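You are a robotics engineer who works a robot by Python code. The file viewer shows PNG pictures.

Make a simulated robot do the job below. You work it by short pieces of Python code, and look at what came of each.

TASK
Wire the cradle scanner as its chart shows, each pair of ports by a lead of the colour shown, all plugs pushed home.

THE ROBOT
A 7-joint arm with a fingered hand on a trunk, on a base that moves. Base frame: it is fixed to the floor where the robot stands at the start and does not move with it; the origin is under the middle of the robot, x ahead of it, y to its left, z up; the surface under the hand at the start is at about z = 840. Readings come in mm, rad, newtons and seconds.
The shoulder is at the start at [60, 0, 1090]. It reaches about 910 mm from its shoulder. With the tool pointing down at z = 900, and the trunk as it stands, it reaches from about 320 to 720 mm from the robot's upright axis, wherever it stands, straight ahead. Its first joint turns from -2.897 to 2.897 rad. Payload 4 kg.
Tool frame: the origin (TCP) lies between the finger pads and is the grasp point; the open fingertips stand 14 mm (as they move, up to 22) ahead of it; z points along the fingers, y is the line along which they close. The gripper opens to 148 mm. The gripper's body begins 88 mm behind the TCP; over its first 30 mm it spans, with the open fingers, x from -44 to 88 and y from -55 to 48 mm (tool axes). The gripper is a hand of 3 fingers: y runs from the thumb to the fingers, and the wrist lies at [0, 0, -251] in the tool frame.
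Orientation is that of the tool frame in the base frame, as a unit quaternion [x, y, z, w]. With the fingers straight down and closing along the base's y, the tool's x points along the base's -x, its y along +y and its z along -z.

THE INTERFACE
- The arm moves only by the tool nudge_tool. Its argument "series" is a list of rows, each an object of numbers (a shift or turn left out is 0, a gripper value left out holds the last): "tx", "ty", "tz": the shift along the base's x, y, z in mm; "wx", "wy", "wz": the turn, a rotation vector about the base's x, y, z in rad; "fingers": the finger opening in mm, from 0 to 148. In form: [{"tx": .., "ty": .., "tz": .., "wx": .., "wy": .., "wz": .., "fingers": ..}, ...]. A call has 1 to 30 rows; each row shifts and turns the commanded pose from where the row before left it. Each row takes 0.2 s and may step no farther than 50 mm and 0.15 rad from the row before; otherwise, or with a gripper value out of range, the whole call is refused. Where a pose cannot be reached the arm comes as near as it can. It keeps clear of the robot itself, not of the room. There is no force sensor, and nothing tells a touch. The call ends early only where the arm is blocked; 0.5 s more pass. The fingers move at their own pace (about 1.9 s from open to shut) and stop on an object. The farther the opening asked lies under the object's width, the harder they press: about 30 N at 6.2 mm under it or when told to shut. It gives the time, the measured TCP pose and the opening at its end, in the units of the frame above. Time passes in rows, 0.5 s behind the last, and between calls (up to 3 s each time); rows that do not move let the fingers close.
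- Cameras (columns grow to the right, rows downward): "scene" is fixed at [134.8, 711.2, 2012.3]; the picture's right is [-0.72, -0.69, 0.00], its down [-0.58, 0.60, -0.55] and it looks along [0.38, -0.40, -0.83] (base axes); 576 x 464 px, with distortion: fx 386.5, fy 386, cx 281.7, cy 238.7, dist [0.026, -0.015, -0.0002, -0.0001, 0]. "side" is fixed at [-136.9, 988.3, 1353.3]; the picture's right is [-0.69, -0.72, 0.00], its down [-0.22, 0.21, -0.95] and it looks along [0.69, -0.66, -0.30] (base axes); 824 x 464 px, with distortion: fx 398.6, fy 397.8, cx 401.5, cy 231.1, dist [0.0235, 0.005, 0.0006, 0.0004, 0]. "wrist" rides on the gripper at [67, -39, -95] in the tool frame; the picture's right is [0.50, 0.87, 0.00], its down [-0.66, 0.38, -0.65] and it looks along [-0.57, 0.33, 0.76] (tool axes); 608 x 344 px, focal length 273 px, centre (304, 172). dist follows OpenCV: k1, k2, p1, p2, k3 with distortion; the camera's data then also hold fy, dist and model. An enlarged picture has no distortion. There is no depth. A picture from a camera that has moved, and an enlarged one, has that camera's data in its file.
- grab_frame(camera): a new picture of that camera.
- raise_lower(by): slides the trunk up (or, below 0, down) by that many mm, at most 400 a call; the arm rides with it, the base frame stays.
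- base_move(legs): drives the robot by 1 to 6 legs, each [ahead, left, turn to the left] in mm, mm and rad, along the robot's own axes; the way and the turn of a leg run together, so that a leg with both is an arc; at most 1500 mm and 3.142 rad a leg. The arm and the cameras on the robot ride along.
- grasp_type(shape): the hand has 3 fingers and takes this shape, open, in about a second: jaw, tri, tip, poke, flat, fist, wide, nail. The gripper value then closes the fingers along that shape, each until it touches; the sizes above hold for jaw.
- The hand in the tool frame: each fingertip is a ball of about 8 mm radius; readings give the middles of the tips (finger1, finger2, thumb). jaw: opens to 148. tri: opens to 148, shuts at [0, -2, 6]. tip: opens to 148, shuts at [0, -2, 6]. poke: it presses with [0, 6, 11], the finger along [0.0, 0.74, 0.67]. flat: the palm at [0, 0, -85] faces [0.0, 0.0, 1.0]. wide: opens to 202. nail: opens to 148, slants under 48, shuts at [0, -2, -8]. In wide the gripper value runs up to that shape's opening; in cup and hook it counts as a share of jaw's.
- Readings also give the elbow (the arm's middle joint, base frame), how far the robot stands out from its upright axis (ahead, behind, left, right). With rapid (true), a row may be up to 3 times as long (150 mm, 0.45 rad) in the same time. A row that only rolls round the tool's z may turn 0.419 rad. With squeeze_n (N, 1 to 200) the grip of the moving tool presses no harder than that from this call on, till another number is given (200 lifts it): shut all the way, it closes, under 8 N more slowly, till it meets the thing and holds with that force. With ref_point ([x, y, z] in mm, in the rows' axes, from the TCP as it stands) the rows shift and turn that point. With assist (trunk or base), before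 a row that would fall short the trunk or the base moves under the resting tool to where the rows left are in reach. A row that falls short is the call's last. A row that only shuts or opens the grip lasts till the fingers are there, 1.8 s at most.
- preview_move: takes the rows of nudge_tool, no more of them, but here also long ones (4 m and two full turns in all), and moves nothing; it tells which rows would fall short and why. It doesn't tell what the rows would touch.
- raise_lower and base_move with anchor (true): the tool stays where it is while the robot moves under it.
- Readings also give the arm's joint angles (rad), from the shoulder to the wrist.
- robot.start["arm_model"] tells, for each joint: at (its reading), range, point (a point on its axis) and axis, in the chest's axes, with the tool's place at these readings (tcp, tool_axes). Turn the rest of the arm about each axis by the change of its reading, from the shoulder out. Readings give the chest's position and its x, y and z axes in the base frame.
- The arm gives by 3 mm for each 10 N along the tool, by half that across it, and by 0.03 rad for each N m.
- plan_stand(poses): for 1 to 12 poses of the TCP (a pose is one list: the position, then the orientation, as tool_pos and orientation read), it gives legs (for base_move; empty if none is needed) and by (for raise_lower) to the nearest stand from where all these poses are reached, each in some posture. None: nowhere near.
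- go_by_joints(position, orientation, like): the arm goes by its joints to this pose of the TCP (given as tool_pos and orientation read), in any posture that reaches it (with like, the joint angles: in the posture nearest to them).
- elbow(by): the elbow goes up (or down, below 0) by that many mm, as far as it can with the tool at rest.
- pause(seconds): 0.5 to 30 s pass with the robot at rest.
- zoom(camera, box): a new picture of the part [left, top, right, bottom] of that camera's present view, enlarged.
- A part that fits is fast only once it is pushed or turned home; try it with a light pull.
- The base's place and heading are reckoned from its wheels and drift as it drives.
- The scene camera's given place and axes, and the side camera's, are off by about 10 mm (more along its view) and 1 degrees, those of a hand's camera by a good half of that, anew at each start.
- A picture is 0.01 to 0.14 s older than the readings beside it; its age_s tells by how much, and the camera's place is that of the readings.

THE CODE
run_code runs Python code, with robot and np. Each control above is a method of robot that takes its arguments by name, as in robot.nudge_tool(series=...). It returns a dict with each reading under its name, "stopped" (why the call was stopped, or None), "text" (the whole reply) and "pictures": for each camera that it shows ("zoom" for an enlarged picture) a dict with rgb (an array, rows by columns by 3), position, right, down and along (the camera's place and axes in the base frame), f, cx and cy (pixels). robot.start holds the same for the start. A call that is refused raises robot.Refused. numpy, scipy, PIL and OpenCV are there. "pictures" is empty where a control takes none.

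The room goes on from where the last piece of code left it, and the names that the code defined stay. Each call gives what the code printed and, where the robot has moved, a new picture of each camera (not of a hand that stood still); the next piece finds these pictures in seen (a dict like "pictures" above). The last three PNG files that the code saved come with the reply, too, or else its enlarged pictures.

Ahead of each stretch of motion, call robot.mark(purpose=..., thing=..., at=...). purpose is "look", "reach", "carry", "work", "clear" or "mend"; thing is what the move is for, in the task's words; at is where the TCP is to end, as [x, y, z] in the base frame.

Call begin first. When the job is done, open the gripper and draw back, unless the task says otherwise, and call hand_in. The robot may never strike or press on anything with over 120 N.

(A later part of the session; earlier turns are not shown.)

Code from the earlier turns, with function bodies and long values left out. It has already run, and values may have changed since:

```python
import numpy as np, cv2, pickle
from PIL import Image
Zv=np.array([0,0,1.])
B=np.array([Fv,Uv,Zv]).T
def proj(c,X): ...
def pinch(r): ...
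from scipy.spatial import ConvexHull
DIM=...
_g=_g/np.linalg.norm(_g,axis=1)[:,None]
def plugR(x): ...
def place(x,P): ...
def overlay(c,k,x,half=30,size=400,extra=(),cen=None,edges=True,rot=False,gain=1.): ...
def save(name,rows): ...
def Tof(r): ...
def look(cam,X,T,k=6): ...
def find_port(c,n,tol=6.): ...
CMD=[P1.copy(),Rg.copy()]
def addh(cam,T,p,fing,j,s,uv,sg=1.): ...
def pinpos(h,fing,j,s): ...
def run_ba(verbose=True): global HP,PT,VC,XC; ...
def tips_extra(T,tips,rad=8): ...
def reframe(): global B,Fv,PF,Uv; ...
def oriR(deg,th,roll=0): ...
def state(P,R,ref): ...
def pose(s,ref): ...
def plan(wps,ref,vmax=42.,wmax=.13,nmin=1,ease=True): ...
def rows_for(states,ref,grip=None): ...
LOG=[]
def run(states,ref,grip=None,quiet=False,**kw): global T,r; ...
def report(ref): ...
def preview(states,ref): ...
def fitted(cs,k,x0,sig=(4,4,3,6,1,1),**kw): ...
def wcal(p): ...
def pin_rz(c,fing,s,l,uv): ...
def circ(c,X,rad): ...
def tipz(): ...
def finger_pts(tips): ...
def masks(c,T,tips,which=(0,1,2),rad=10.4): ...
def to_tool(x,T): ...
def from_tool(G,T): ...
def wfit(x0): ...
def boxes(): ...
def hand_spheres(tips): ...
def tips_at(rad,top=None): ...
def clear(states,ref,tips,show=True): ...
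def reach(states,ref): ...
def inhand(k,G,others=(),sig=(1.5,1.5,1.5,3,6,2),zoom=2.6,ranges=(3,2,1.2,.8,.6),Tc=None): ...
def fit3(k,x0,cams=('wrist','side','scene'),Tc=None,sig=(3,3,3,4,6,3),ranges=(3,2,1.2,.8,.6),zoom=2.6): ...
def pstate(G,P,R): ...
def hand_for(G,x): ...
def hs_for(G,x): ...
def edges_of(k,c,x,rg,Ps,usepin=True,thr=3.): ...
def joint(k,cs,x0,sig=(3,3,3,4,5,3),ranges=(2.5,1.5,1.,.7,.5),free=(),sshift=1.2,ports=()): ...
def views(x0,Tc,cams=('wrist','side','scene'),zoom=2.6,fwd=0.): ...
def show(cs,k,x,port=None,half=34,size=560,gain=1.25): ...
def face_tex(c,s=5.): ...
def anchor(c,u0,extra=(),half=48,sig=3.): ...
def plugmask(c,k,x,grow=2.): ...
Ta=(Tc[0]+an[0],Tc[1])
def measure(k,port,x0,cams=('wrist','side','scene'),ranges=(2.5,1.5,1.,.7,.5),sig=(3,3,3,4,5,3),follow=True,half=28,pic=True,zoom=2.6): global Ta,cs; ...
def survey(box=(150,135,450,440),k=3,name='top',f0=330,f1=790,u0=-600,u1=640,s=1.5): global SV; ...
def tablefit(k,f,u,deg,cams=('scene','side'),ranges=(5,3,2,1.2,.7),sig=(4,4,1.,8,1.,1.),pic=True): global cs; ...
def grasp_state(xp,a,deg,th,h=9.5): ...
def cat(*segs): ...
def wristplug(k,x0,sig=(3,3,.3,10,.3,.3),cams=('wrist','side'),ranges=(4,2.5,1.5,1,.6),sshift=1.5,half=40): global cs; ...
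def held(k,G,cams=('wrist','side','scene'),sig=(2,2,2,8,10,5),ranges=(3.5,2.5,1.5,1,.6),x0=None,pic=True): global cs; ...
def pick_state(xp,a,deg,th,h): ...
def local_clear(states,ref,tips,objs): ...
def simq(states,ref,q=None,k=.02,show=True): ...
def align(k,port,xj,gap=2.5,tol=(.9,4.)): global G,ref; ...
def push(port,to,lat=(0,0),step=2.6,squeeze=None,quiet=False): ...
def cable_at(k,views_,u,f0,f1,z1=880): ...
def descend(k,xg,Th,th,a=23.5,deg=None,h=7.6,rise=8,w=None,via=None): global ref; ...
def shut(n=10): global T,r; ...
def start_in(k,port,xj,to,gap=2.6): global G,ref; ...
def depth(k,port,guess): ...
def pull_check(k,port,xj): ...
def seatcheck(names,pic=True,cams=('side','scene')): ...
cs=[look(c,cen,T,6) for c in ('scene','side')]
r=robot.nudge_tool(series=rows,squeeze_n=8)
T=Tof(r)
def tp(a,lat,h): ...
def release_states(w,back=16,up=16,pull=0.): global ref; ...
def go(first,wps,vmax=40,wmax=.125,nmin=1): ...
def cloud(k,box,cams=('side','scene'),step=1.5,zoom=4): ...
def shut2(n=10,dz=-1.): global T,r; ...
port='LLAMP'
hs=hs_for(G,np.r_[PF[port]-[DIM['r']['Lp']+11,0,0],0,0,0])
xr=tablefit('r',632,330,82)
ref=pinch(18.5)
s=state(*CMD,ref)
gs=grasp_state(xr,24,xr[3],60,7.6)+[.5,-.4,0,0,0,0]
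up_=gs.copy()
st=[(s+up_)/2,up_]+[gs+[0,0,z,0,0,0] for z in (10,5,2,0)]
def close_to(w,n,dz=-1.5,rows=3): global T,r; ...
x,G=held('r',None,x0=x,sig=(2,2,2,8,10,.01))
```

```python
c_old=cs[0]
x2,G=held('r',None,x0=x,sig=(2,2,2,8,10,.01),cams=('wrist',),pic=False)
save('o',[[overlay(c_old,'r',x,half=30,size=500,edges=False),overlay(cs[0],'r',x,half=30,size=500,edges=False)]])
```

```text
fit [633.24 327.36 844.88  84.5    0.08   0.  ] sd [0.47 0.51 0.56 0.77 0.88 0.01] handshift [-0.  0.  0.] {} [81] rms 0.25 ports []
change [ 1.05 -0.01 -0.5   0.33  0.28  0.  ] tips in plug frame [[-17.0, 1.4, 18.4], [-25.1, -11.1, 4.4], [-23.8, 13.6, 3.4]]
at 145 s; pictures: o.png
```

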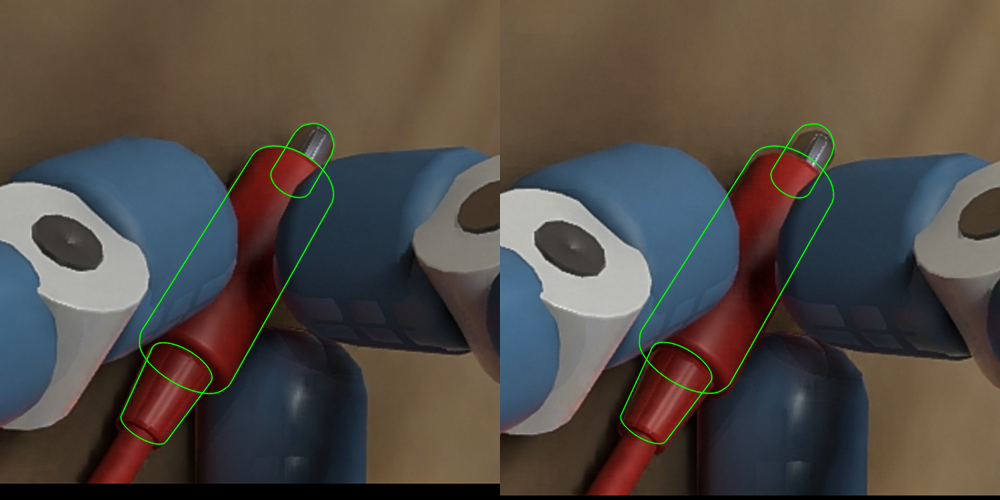

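```python
ref=G[0]; s=state(*CMD,ref)
robot.mark(purpose='carry',thing='red plug to LEFT LAMP',at=list(pose(hs,ref)[0]))
st=plan([s+[0,0,6,0,0,0],s+[1,4,17,-1,0,0]],ref,vmax=7,nmin=3)
run(st,ref)
x,G=held('r',G,sig=(2,2,2,8,12,.01))
```

```text
t 146.7 cmd [633.45 331.38 861.88  82.5   60.     0.  ] meas-cmd [-2.38  0.13  1.78  0.22 -0.03 -0.15] w 14.0 tips [[7.2, 4.0, 4.3], [-12.1, 8.3, 4.9], [0.5, -13.8, 5.0]] q [-0.48  0.94 -0.3   1.72 -1.56 -1.24  1.61] trunk 65.0
fit [631.82 332.2  859.9   84.4   -0.31   0.11] sd [0.15 0.26 0.2  0.47 0.58 0.01] handshift [-0.05  0.1  -1.59] {} [82, 56, 50] rms 0.29 ports []
change [-0.41  0.75 -2.87  0.55 -0.48  0.  ] tips in plug frame [[-18.0, 1.2, 17.7], [-25.1, -12.0, 4.8], [-24.4, 13.4, 4.5]]
at 147 s; pictures: scene, wrist, side, o.png
```

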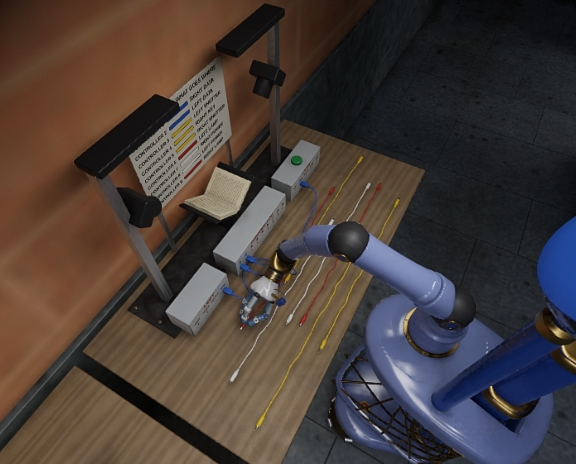

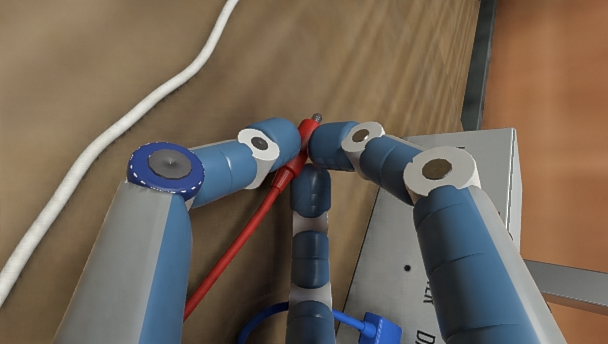

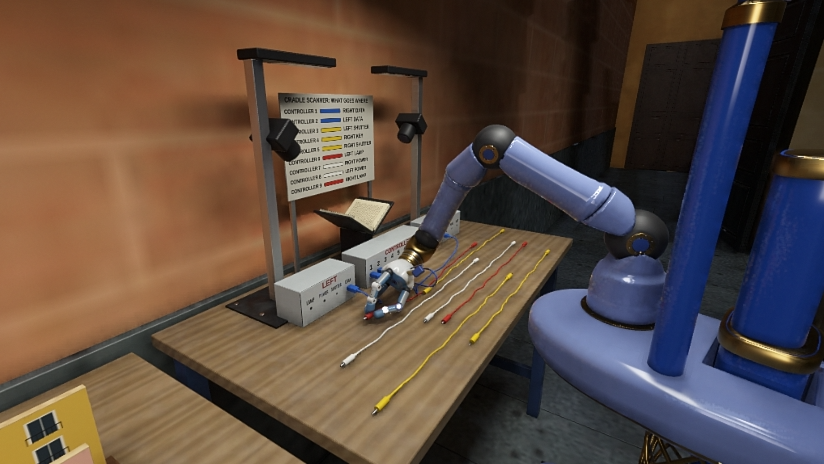

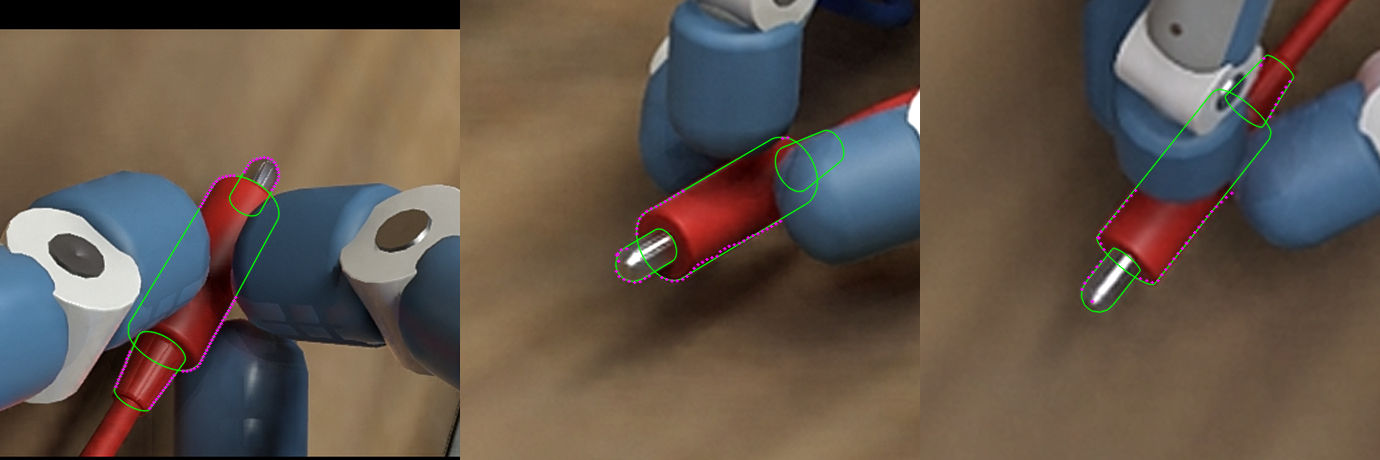

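```python
G=(to_tool(x,CMD)[0],G[1]); ref=G[0]; k='r'
hs=hs_for(G,np.r_[PF[port]-[DIM[k]['Lp']+11,0,0],0,0,0]); hs[5]=0; print(hs)
st=plan([[645,362,880,64,60,0],[684,390,884,25,60,0],[714,395,880,hs[3]+2,hs[4],0],hs],ref,vmax=28,wmax=.11)
print(len(st)); clear(st,ref,r['fingertips']); q=simq(st[::4]+[st[-1]],ref,k=0)
run(st,ref)
xj=measure(k,port,from_tool(G,CMD),sig=(3,3,3,6,6,.01),ranges=(3,2,1.5,1,.7,.5))
```

```text
[728.6  394.69 879.08  -1.69  60.29   0.  ]
17
clearance {'table': (18.6, 'dist1', 0)}
[[80.84 60.   -0.48  0.93 -0.29  1.75 -1.53 -1.21  1.61  0.  ]
 [59.09 60.   -0.6   0.77 -0.22  2.02 -1.04 -0.95  1.5   0.  ]
 [35.43 60.   -0.84  0.73 -0.2   2.1  -0.31 -0.77  1.31  0.  ]
 [11.78 60.13 -1.2   0.82 -0.37  1.96  0.51 -0.58  1.1   0.  ]
 [-1.69 60.29 -1.41  1.   -0.62  1.72  1.16 -0.36  0.82  0.  ]
 [-1.69 60.29 -1.41  1.   -0.62  1.72  1.16 -0.36  0.82  0.  ]]
t 150.5 cmd [728.6  394.69 879.08  -1.69  60.29   0.  ] meas-cmd [ 0.35 -0.07  0.29  0.09 -0.1  -0.28] w 10.0 tips [[10.9, 5.9, 6.0], [-11.0, 5.4, 5.5], [-0.4, -12.9, 6.1]] q [-1.45  1.03 -0.68  1.72  1.15 -0.31  0.86] trunk 65.0
anchor [ 0.12  1.27 -0.3 ] sd [0.3  0.19 0.22] corr 1.00 2410
fit [728.24 394.66 878.9   -0.33  -0.01   0.25] sd [2.97 2.94 3.   5.99 6.   0.01] handshift [ 0. -0. -0.] {} [0, 0, 1] rms 0.34 ports []
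front-port [-20.85  -0.03  -0.18] tip-port [-11.35  -0.08  -0.18] hand-cmd [ 0.12  1.27 -0.3 ]
at 150 s; pictures: scene, wrist, side, o.png
```

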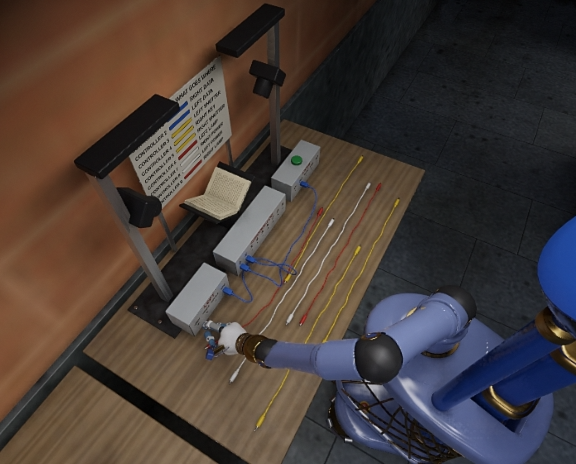

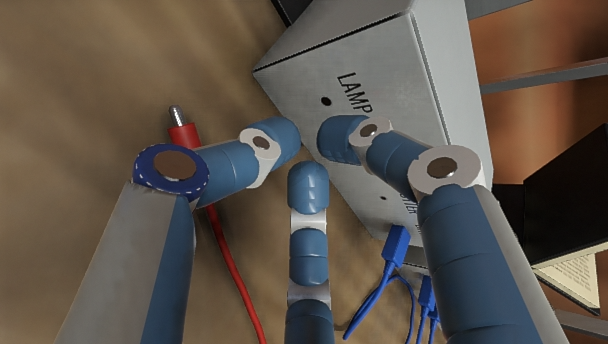

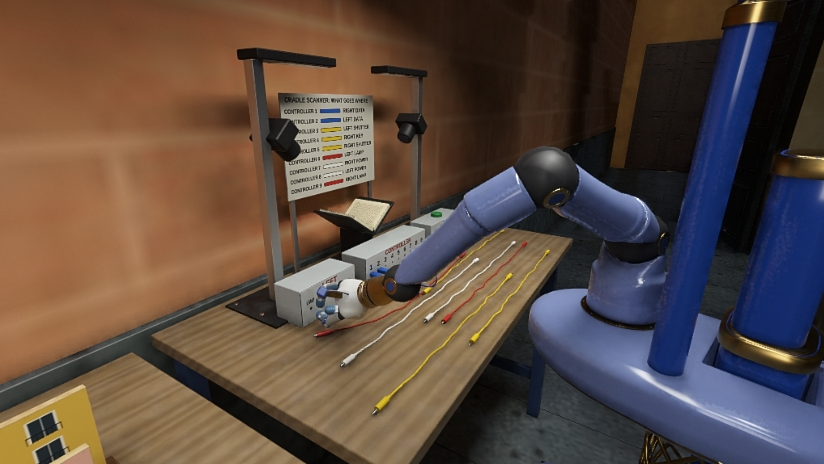

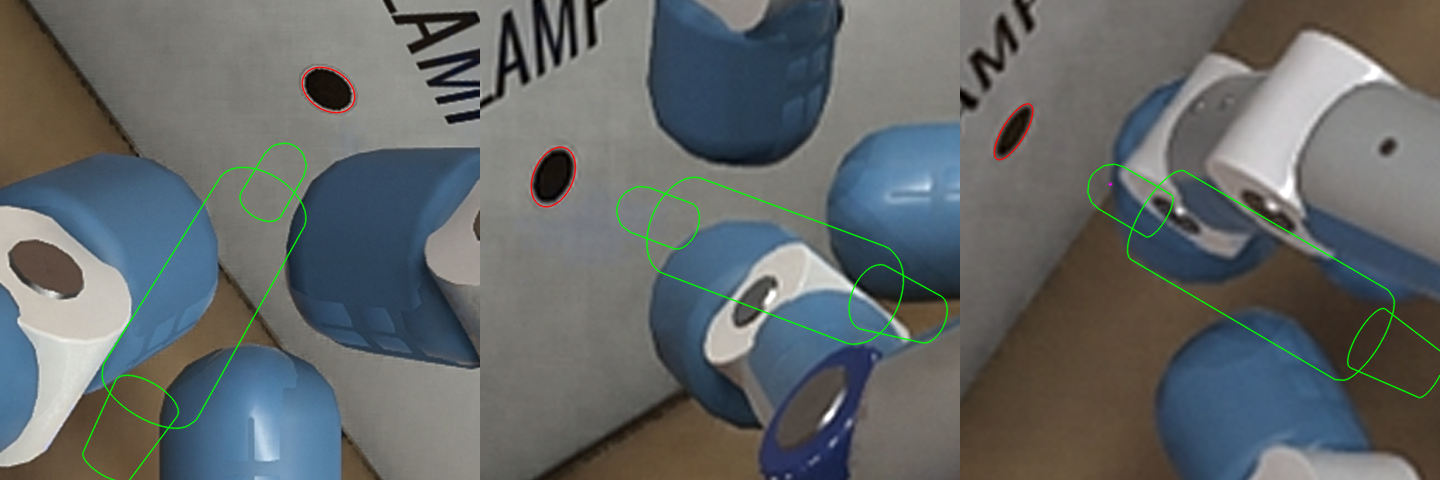

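```python
survey()
cen=T[0]
a=[look(c,T[0]+T[1]@np.array([0,0,0.]),T,6) for c in ('wrist','side','scene')]
w2=look('wrist',T[0],T,3)
Image.fromarray(np.clip(cv2.resize(w2['rgb'],None,fx=1.5,fy=1.5,interpolation=cv2.INTER_CUBIC)*1.4,0,255).astype(np.uint8)).save('w.png')
xr=tablefit('r',690,425,60,cams=('side','wrist'),sig=(10,10,1,15,1,1),ranges=(12,6,3,1.2,.7))
```

```text
fit [696.09 431.41 843.45  62.38   1.42   1.08] sd [1.13 1.09 0.95 1.52 0.91 1.  ] handshift [0. 0. 0.] {} [123, 0] rms 0.26 ports []
at 150 s; pictures: top.png, w.png, o.png
```

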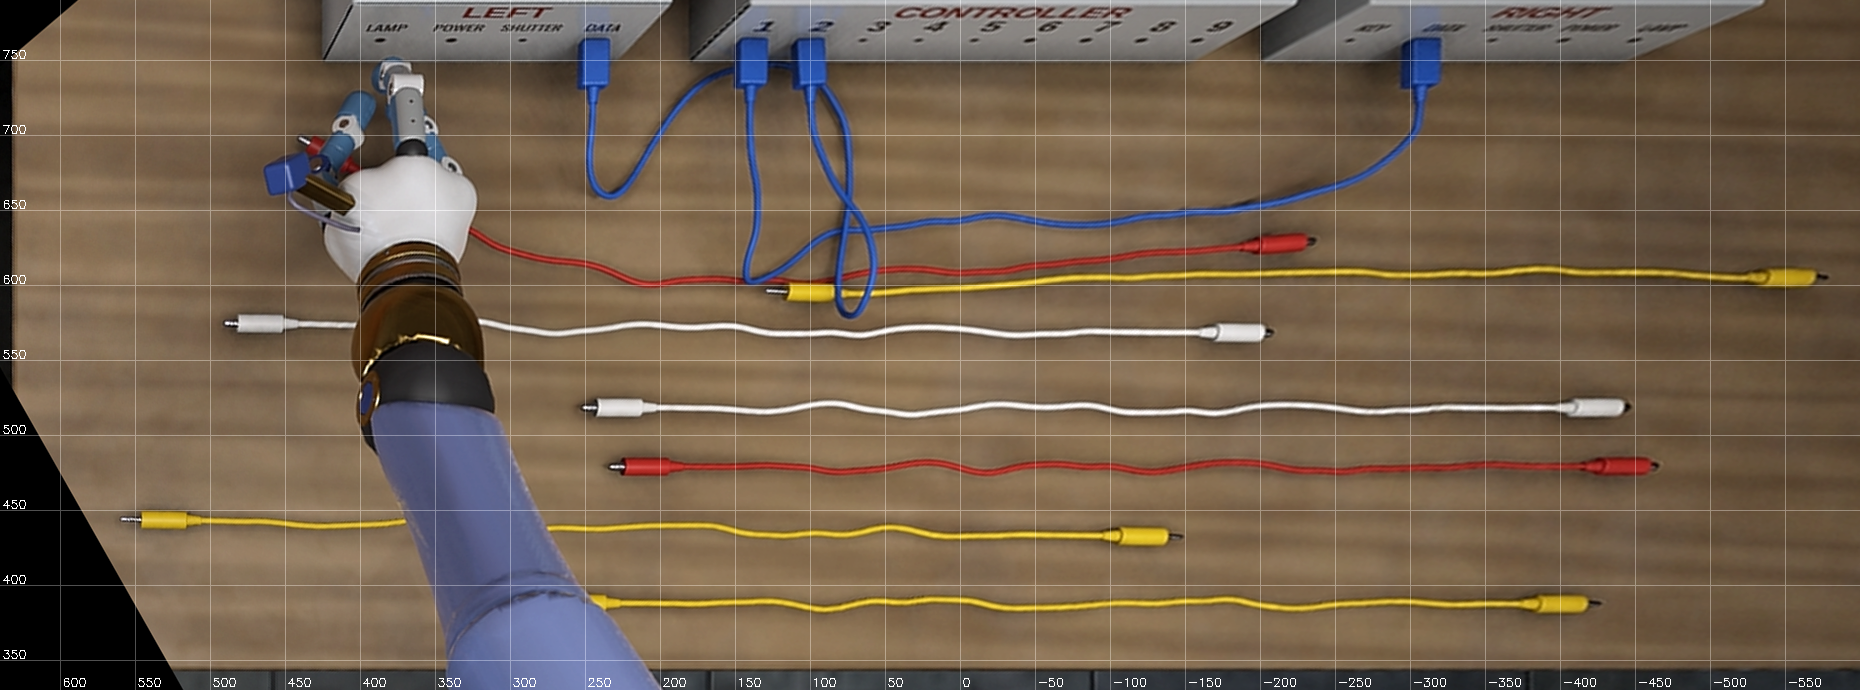

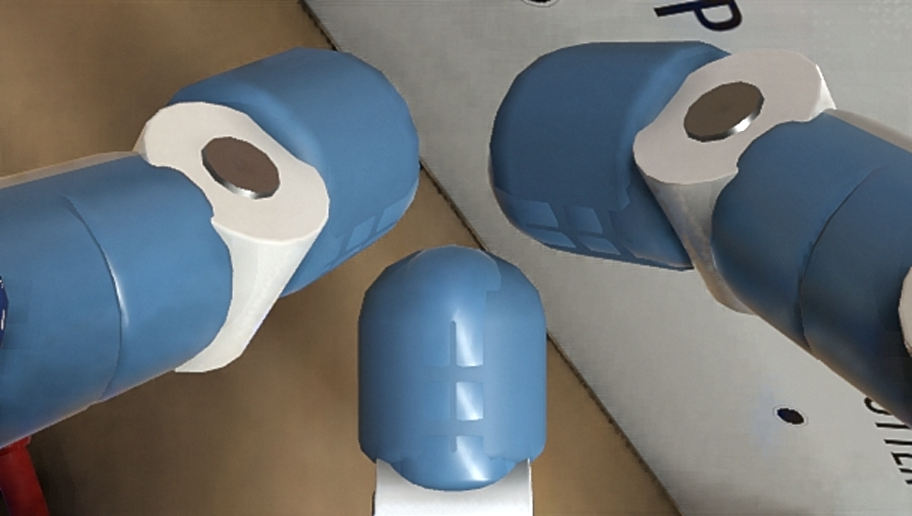

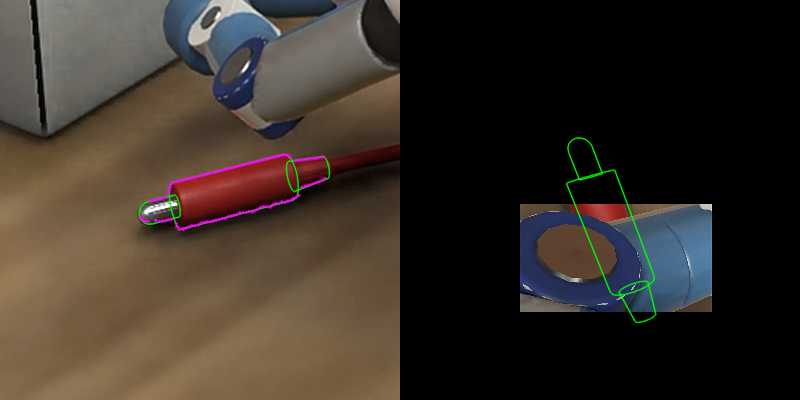

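```python
xr=tablefit('r',693,434,59,cams=('side','scene'),sig=(3,3,.2,6,.3,.01),ranges=(4,2.5,2,1.2,.7),pic=False)
ref=pinch(18.5); s=state(*CMD,ref); TH=52
gs=grasp_state(xr,22,xr[3],TH,7.4); print(s,gs)
st=plan([(s+gs)/2*[1,1,0,1,1,1]+[-4,0,880,0,0,0],gs+[0,0,14,0,0,0]],ref,vmax=25); print(len(st)); clear(st,ref,tips_at(18.5)); q=simq(st[::3]+[st[-1]],ref,k=0)
robot.mark(purpose='mend',thing='red plug (left end), dropped on the table',at=list(pose(gs,ref)[0]))
run(st,ref,grip=21)
x,Th=wristplug('r',xr,sig=(1,1,.2,3,.3,.01),cams=('wrist','side','scene'),half=40)
```

```text
fit [693.9  433.98 845.52  60.07  -0.01   0.  ] sd [0.14 0.14 0.12 0.41 0.26 0.01] handshift [0. 0. 0.] {} [135, 50] rms 0.26 ports []
[703.33 394.6  881.46  -1.69  60.29   0.  ] [682.92 414.91 847.2   60.07  52.     0.  ]
11
clearance {'table': (13.4, 'tip1', 10)}
[[ 0.36 60.01 -1.41  0.99 -0.63  1.75  1.01 -0.35  0.94  0.  ]
 [19.92 57.39 -1.06  0.82 -0.29  1.88  0.22 -0.51  1.18  0.  ]
 [41.82 54.45 -0.66  0.79  0.01  1.85 -0.52 -0.49  1.33  0.  ]
 [58.85 52.16 -0.38  0.89  0.27  1.71 -1.25 -0.41  1.62  0.  ]
 [60.07 52.   -0.37  0.9   0.28  1.7  -1.31 -0.41  1.66  0.  ]]
t 153.1 cmd [682.92 414.91 861.2   60.07  52.     0.  ] meas-cmd [-0.73 -0.72  0.41  0.13  0.2  -0.06] w 21.1 tips [[16.3, 9.0, 6.3], [-15.5, 8.4, 5.7], [0.2, -18.5, 5.4]] q [-0.34  0.9   0.32  1.7  -1.32 -0.39  1.65] trunk 65.0
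fit [694.02 433.81 845.51  59.73   0.02   0.  ] sd [0.14 0.18 0.12 0.24 0.27 0.01] handshift [0.15 1.07 0.01] {} [99, 69, 63] rms 0.25 ports []
hand-cmd [-0.23  0.69  0.22] tips in plug frame [[-4.1, 1.1, 37.7], [-21.5, -14.4, 16.1], [-21.9, 16.7, 16.4]]
at 153 s; pictures: scene, wrist, side, o.png
```

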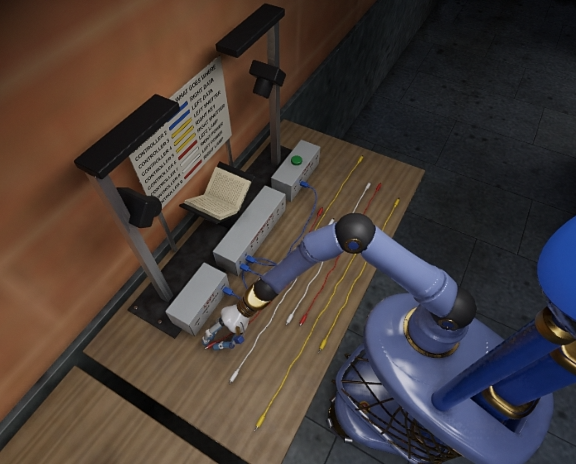

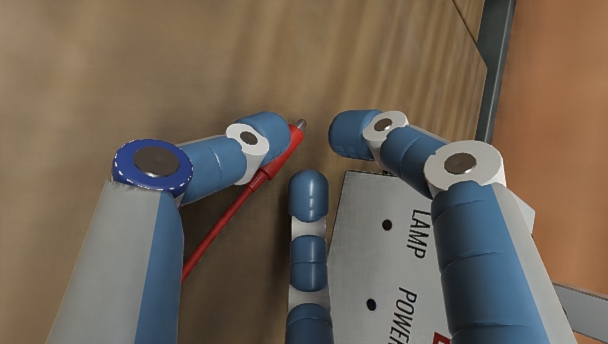

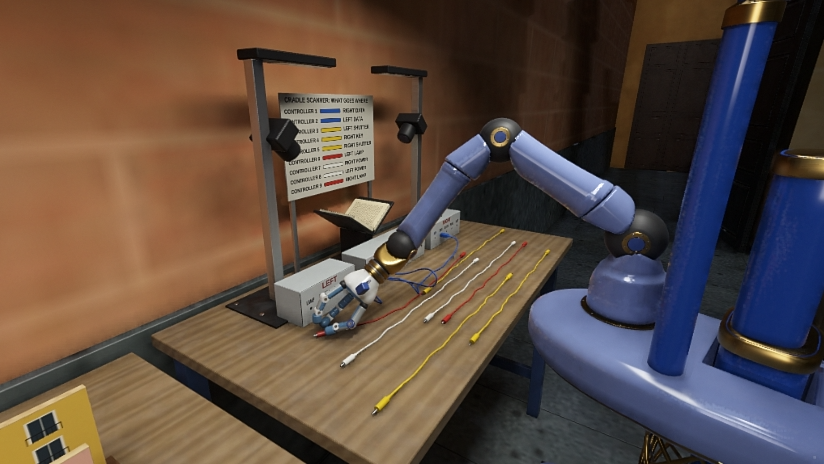

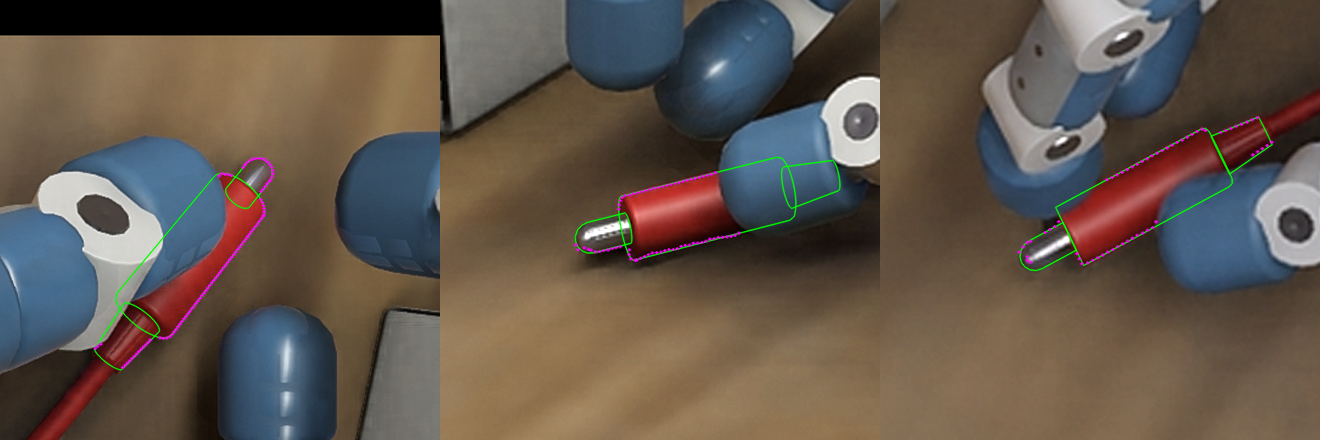

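```python
xr=x.copy(); xr[4:]=0
x,Th=descend('r',xr,Th,TH,a=22.5,rise=6,h=6.8)
close_to(12,8,-2.)
x,G=held('r',None,x0=x,sig=(2,2,2,8,10,.01))
```

```text
clearance {'table': (-1.4, 'tip1', 3)}
t 154.3 cmd [682.86 413.82 846.43  59.73  52.     0.  ] meas-cmd [ 0.11  1.09  1.49  0.    0.11 -0.07] w 21.2 tips [[16.3, 9.0, 6.3], [-16.3, 10.5, 6.0], [0.6, -16.8, 5.7]] q [-0.35  0.93  0.31  1.69 -1.26 -0.4   1.58] trunk 65.0
fit [694.14 433.49 845.5   60.15   0.06  -0.  ] sd [0.9  0.89 0.2  0.36 0.44 0.01] handshift [-0.47  1.26  0.97] {} [131] rms 0.25 ports []
hand-cmd [-0.42  1.8   1.71] tips in plug frame [[-3.9, 1.5, 24.4], [-21.2, -16.0, 3.0], [-20.6, 16.1, 3.9]]
close: w 13.0 [[4.9, 1.6, 0.9], [-9.9, 8.1, 4.9], [-0.2, -12.0, 4.5]] radii [ 5.2 12.8 12. ] t 155.6
fit [692.63 435.37 845.38  64.42   0.11   0.  ] sd [0.18 0.17 0.18 0.6  0.78 0.01] handshift [-0.84  1.51  0.66] {} [82, 55, 46] rms 0.31 ports []
change [-1.51  1.88 -0.12  4.27  0.05  0.  ] tips in plug frame [[-17.4, 2.3, 14.5], [-21.2, -10.5, 4.5], [-20.7, 11.8, 3.5]]
at 156 s; pictures: scene, wrist, side, o.png
```

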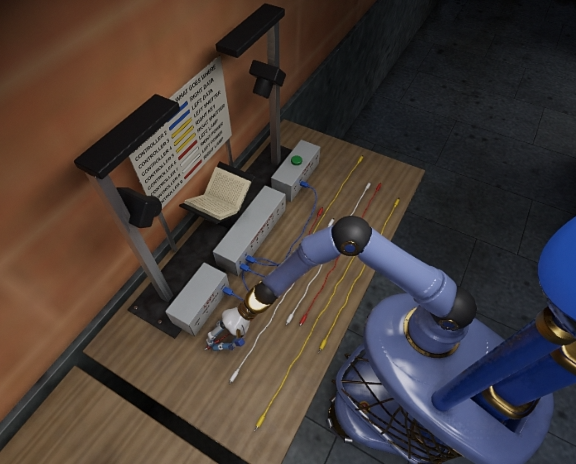

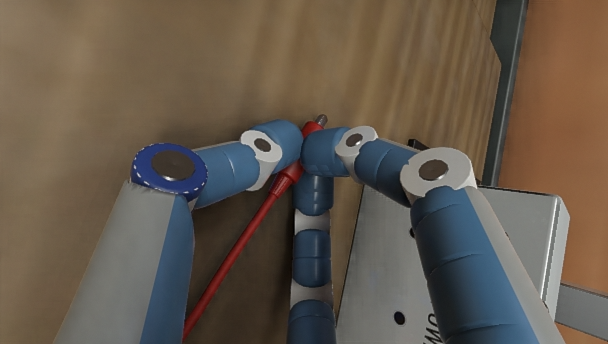

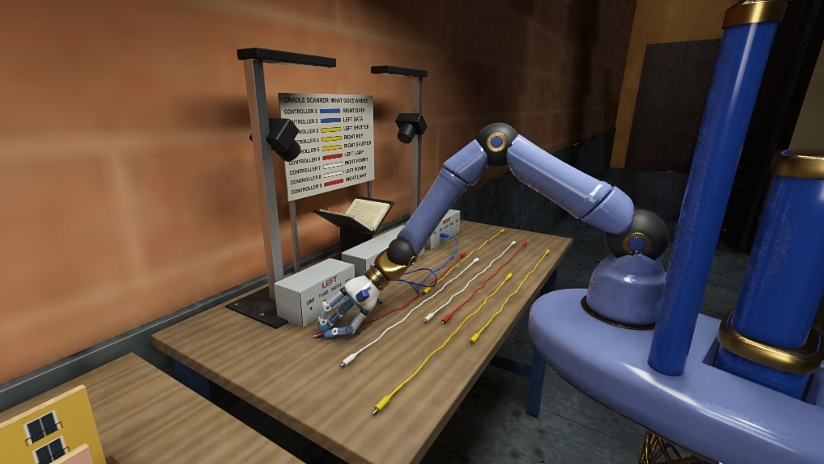

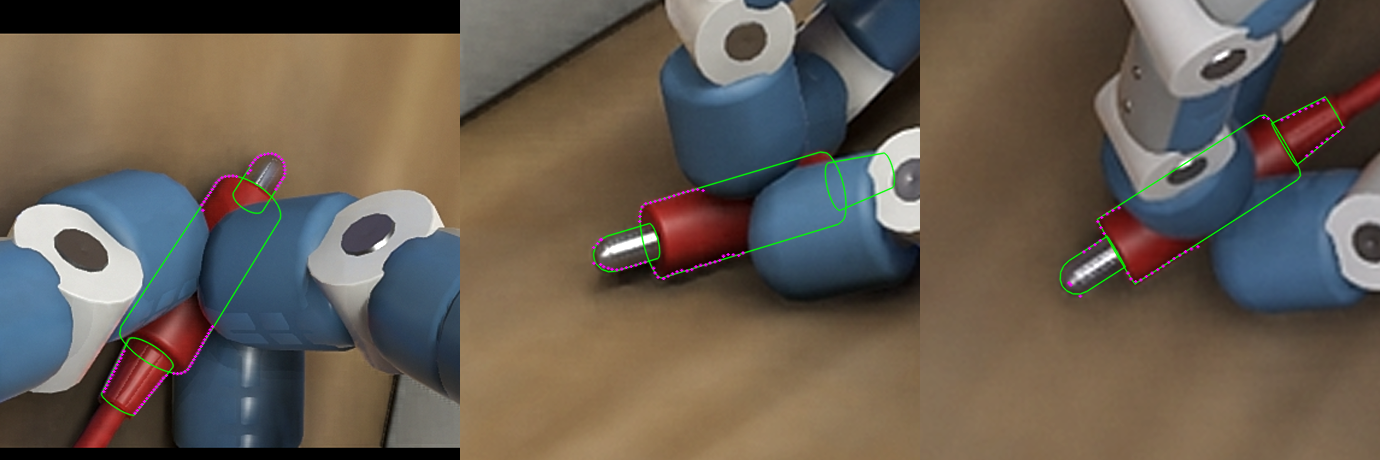

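```python
ref=G[0]; s=state(*CMD,ref); Gt=G
robot.mark(purpose='carry',thing='red plug to LEFT LAMP',at=list(pose(hs,ref)[0]))
st=plan([s+[0,0,7,0,0,0],s+[0,-3,20,-3,0,0]],ref,vmax=8,nmin=3)
run(st,ref)
x,G=held('r',G,sig=(2,2,2,8,12,.01))
print('plug in tool frame',Gt[0],G[0],Gt[1][:,0],G[1][:,0])
```

```text
t 157.1 cmd [693.93 430.17 864.29  56.73  52.     0.  ] meas-cmd [-0.87  1.7  -1.54  0.15 -0.07 -0.12] w 12.7 tips [[8.5, 5.3, 3.7], [-11.6, 5.9, 5.0], [-0.1, -12.8, 5.8]] q [-0.36  0.88  0.3   1.73 -1.16 -0.38  1.54] trunk 65.0
fit [694.03 430.97 860.36  55.06  -0.75  -0.1 ] sd [0.18 0.19 0.17 0.55 0.79 0.01] handshift [-0.36  0.87 -0.46] {} [79, 48, 41] rms 0.30 ports []
change [ 0.55 -0.06 -3.15 -6.4  -0.68 -0.  ] tips in plug frame [[-12.2, 0.4, 19.3], [-21.2, -10.5, 4.9], [-20.9, 11.5, 4.9]]
plug in tool frame [ 3.88  2.02 23.65] [ 1.26  1.96 25.09] [0.57 0.24 0.79] [0.51 0.33 0.79]
at 157 s; pictures: scene, wrist, side, o.png
```

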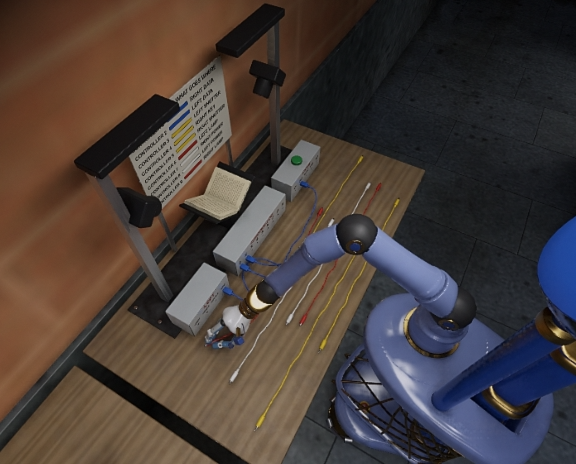

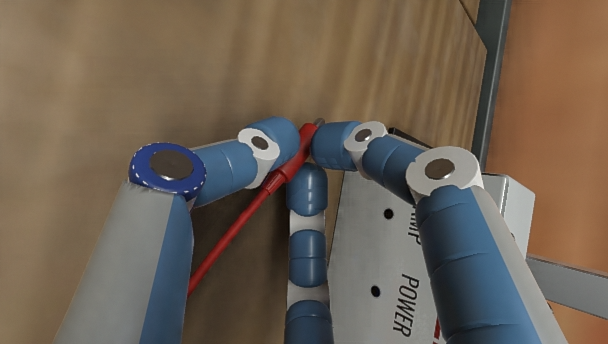

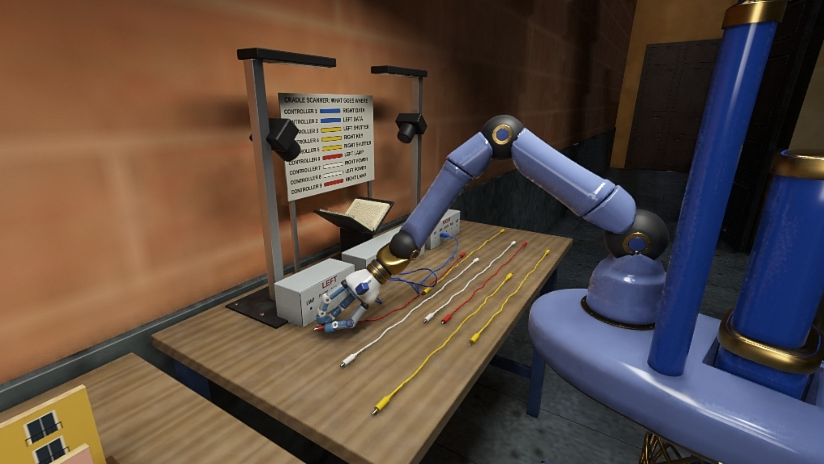

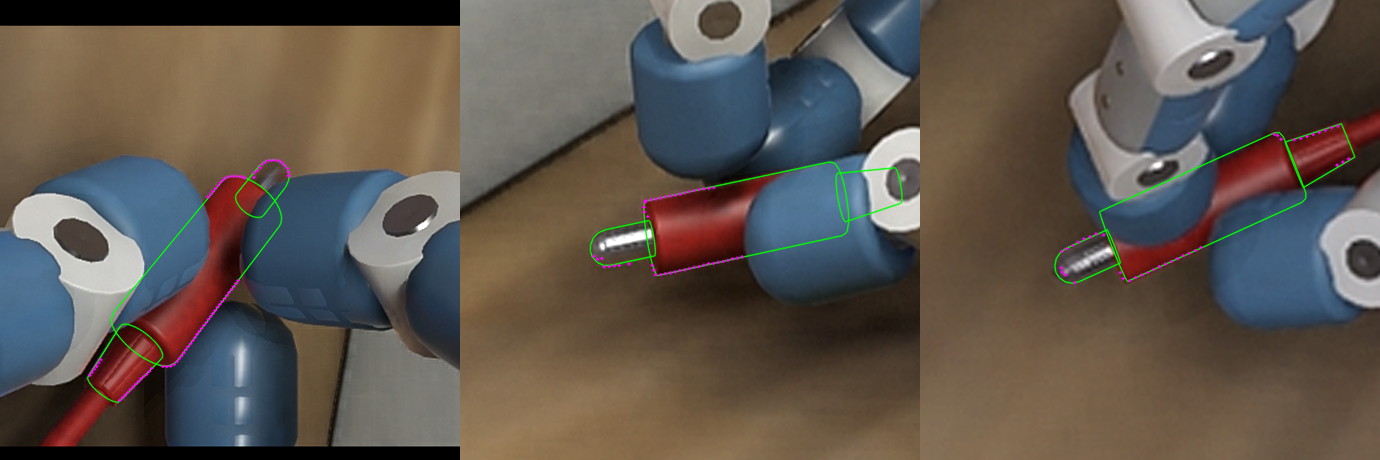

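```python
Tc=(B@x[:3]-T[1]@G[0],T[1])
def capview(cs,x,Tc,tips,half=28,size=620):
    F=finger_pts(tips)@Tc[1].T+Tc[0]; ims=[]
    for c in cs:
        ex=[]
        for i in range(3):
            X=np.vstack([F[i,0]+10.4*_g,F[i,1]+10.4*_g]); h=ConvexHull(proj(c,X)).vertices; ex.append((X[np.r_[h,h[0]]],(255,255,0)))
            tp_=np.array(tips[i])@Tc[1].T+Tc[0]; ex.append((tp_,(255,0,0)))
        ims.append(overlay(c,'r',x,half=half,size=size,gain=1.35,cen=place(x,np.array([[-18.,0,5]]))[0],extra=ex,edges=False))
    save('o',[ims])
cs2=[dict(c,position=c['position']) for c in cs]
capview(cs2,x,Tc,r['fingertips'])
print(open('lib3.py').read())
```

```text
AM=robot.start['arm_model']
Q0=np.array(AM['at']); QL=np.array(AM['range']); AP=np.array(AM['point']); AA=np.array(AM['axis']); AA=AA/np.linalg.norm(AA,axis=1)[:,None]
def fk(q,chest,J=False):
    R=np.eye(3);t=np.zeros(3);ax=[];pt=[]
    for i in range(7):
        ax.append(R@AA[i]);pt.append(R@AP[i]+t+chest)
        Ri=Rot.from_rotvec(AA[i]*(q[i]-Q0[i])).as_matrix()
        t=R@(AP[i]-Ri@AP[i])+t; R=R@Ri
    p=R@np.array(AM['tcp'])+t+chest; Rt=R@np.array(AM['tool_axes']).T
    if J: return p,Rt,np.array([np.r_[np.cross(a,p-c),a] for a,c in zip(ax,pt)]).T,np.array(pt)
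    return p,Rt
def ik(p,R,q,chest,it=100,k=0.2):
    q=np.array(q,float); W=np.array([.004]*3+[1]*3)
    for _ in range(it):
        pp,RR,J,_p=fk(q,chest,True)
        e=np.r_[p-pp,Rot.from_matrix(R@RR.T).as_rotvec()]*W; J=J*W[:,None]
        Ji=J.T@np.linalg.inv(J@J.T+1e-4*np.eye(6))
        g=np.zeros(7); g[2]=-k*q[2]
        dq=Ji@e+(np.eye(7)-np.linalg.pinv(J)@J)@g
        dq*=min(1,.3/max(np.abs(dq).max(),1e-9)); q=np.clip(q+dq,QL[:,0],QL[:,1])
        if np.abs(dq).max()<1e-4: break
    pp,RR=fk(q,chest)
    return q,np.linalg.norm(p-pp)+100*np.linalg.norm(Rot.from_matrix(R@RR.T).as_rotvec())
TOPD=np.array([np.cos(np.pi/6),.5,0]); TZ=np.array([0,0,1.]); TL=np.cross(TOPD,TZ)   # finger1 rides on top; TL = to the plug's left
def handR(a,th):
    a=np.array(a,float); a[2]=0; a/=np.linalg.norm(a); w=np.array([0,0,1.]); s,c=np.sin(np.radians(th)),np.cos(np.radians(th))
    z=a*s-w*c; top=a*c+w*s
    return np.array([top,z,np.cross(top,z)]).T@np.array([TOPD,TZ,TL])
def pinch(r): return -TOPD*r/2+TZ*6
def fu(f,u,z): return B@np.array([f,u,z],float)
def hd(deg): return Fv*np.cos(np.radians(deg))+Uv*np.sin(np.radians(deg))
at 157 s; pictures: o.png
```

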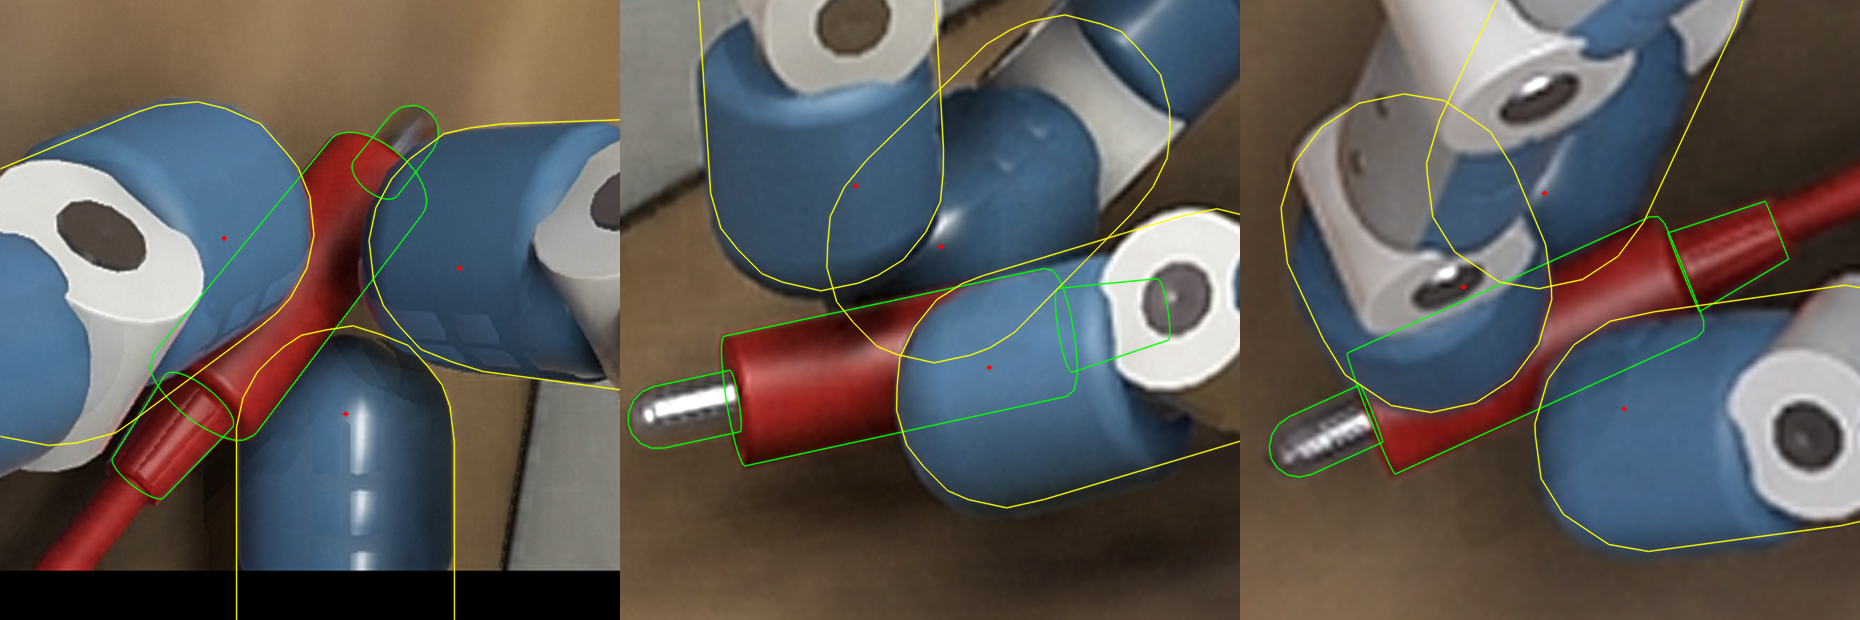

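```python
G=(to_tool(x,CMD)[0],G[1]); ref=G[0]; k='r'
hs=hs_for(G,np.r_[PF[port]-[DIM[k]['Lp']+11,0,0],0,0,0]); hs[5]=0; print(hs)
st=plan([[712,420,875,32,hs[4],0],[723,401,879,9,hs[4],0],hs],ref,vmax=22,wmax=.10)
print(len(st)); clear(st,ref,r['fingertips']); q=simq(st[::4]+[st[-1]],ref,k=0)
run(st,ref,grip=8.8,squeeze_n=6.5)
xj=measure(k,port,from_tool(G,CMD),sig=(3,3,3,8,8,.01),ranges=(3,2,1.5,1,.7,.5))
def tipsrel(xj): print('tips in plug frame',((np.array(r['fingertips'])@Ta[1].T+Ta[0]-B@xj[:3])@plugR(np.r_[xj[:5],0])).round(1).tolist())
tipsrel(xj)
```

```text
[728.6  394.69 879.08   1.82  52.69   0.  ]
13
clearance {'table': (20.0, 'dist1', 0)}
[[55.26 52.06 -0.38  0.86  0.28  1.75 -1.08 -0.38  1.5   0.  ]
 [35.95 52.67 -0.72  0.78 -0.01  1.84 -0.32 -0.41  1.25  0.  ]
 [14.94 52.69 -1.14  0.83 -0.39  1.81  0.36 -0.32  1.16  0.  ]
 [ 1.82 52.69 -1.44  1.   -0.75  1.7   0.8  -0.1   1.15  0.  ]
 [ 1.82 52.69 -1.44  1.   -0.75  1.7   0.8  -0.1   1.15  0.  ]]
t 160.1 cmd [728.6  394.69 879.08   1.82  52.69   0.  ] meas-cmd [-0.57 -0.16  0.6   0.27 -0.33  0.07] w 9.3 tips [[5.3, 3.3, 4.0], [-9.6, 3.9, 3.1], [0.3, -9.6, 4.3]] q [-1.44  1.   -0.77  1.7   0.72 -0.08  1.23] trunk 65.0
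anchor [-0.28  1.27  0.44] sd [0.26 0.17 0.24] corr 0.99 2429
fit [726.74 394.28 879.22  -0.63  -0.24   0.04] sd [1.12 1.03 1.58 7.76 7.72 0.01] handshift [-0.02 -0.01 -0.01] {} [2, 0, 2] rms 0.31 ports []
front-port [-22.36  -0.41   0.14] tip-port [-12.86  -0.52   0.1 ] hand-cmd [-0.3   1.26  0.42]
tips in plug frame [[-13.7, 0.3, 17.5], [-21.7, -8.0, 8.0], [-20.4, 8.7, 8.8]]
at 160 s; pictures: scene, wrist, side, o.png
```

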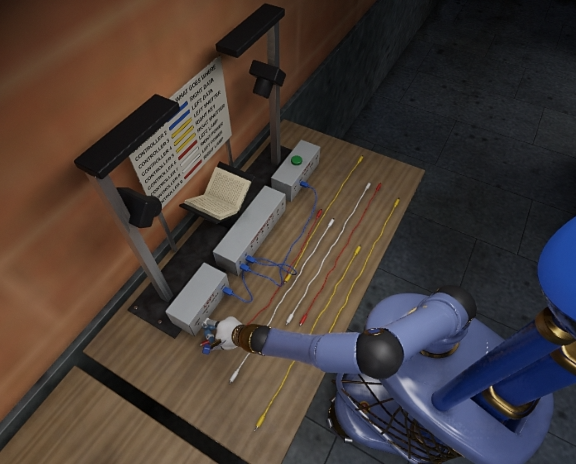

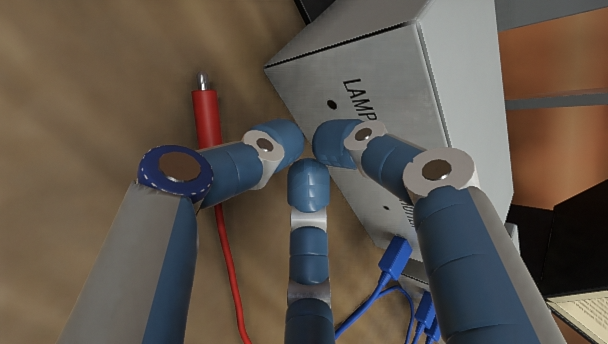

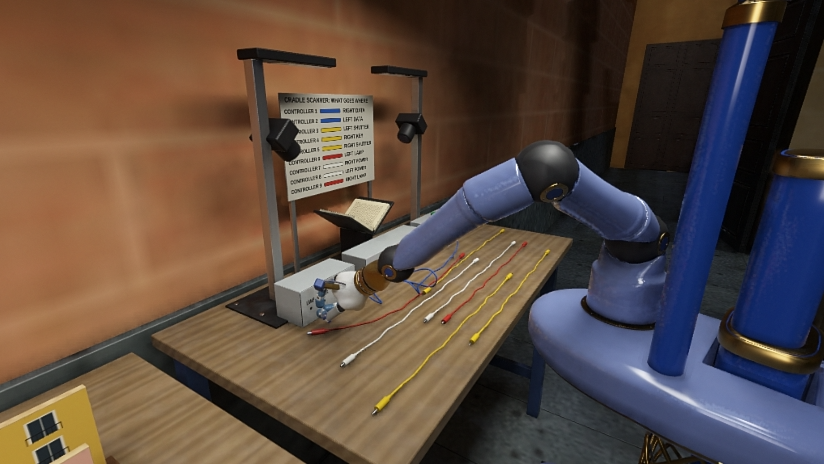

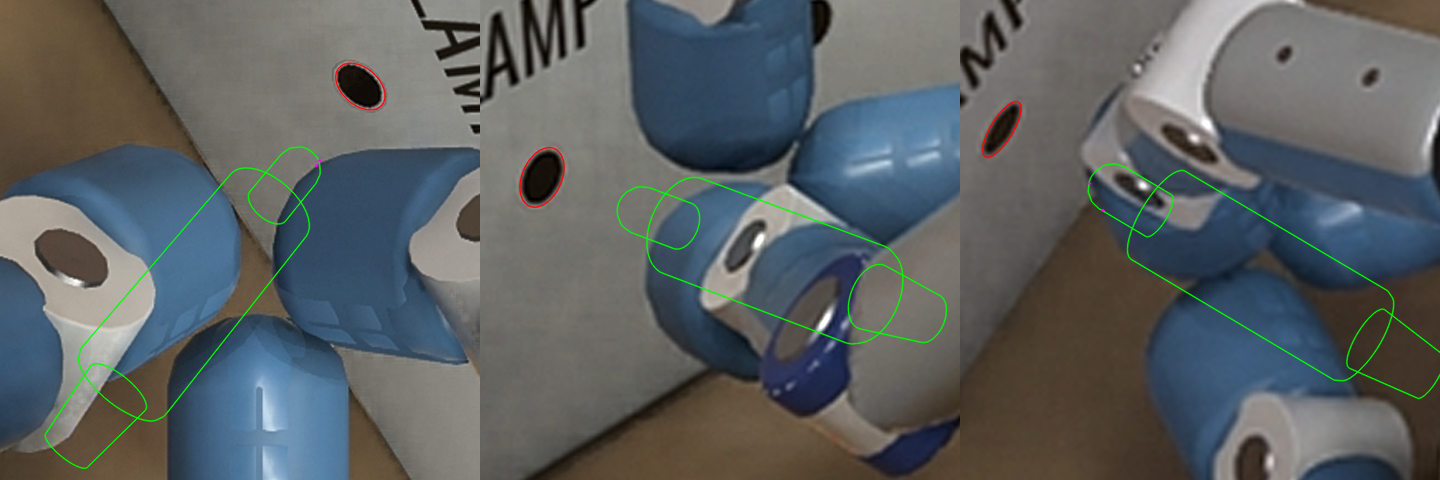

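```python
xr=tablefit('r',703,440,52,cams=('side','scene'),sig=(8,8,.2,12,.3,.01),ranges=(10,5,2.5,1.2,.7),pic=True)
ref=pinch(18.5); s=state(*CMD,ref)
tg=np.array([668,405,912,xr[3],45,0])
st=plan([[690,398,895,15,52,0],tg],ref,vmax=30); print(len(st)); clear(st,ref,tips_at(18.5)); clear([tg],ref,tips_at(82)); q=simq(st[::3]+[st[-1]],ref,k=0)
```

```text
fit [713.23 433.03 844.44  49.42   0.42  -0.  ] sd [0.18 0.17 0.14 0.64 0.29 0.01] handshift [0. 0. 0.] {} [132, 45] rms 0.43 ports []
10
clearance {}
clearance {}
[[ 3.63 52.67 -1.41  0.97 -0.71  1.73  0.68 -0.13  1.21  0.  ]
 [20.96 51.36 -1.02  0.73 -0.26  1.87  0.19 -0.31  1.14  0.  ]
 [40.02 47.49 -0.53  0.68  0.22  1.86 -0.43 -0.2   1.2   0.  ]
 [49.42 45.   -0.22  0.76  0.57  1.79 -0.73 -0.03  1.2   0.  ]
 [49.42 45.   -0.22  0.76  0.57  1.79 -0.73 -0.03  1.2   0.  ]]
at 160 s; pictures: o.png
```

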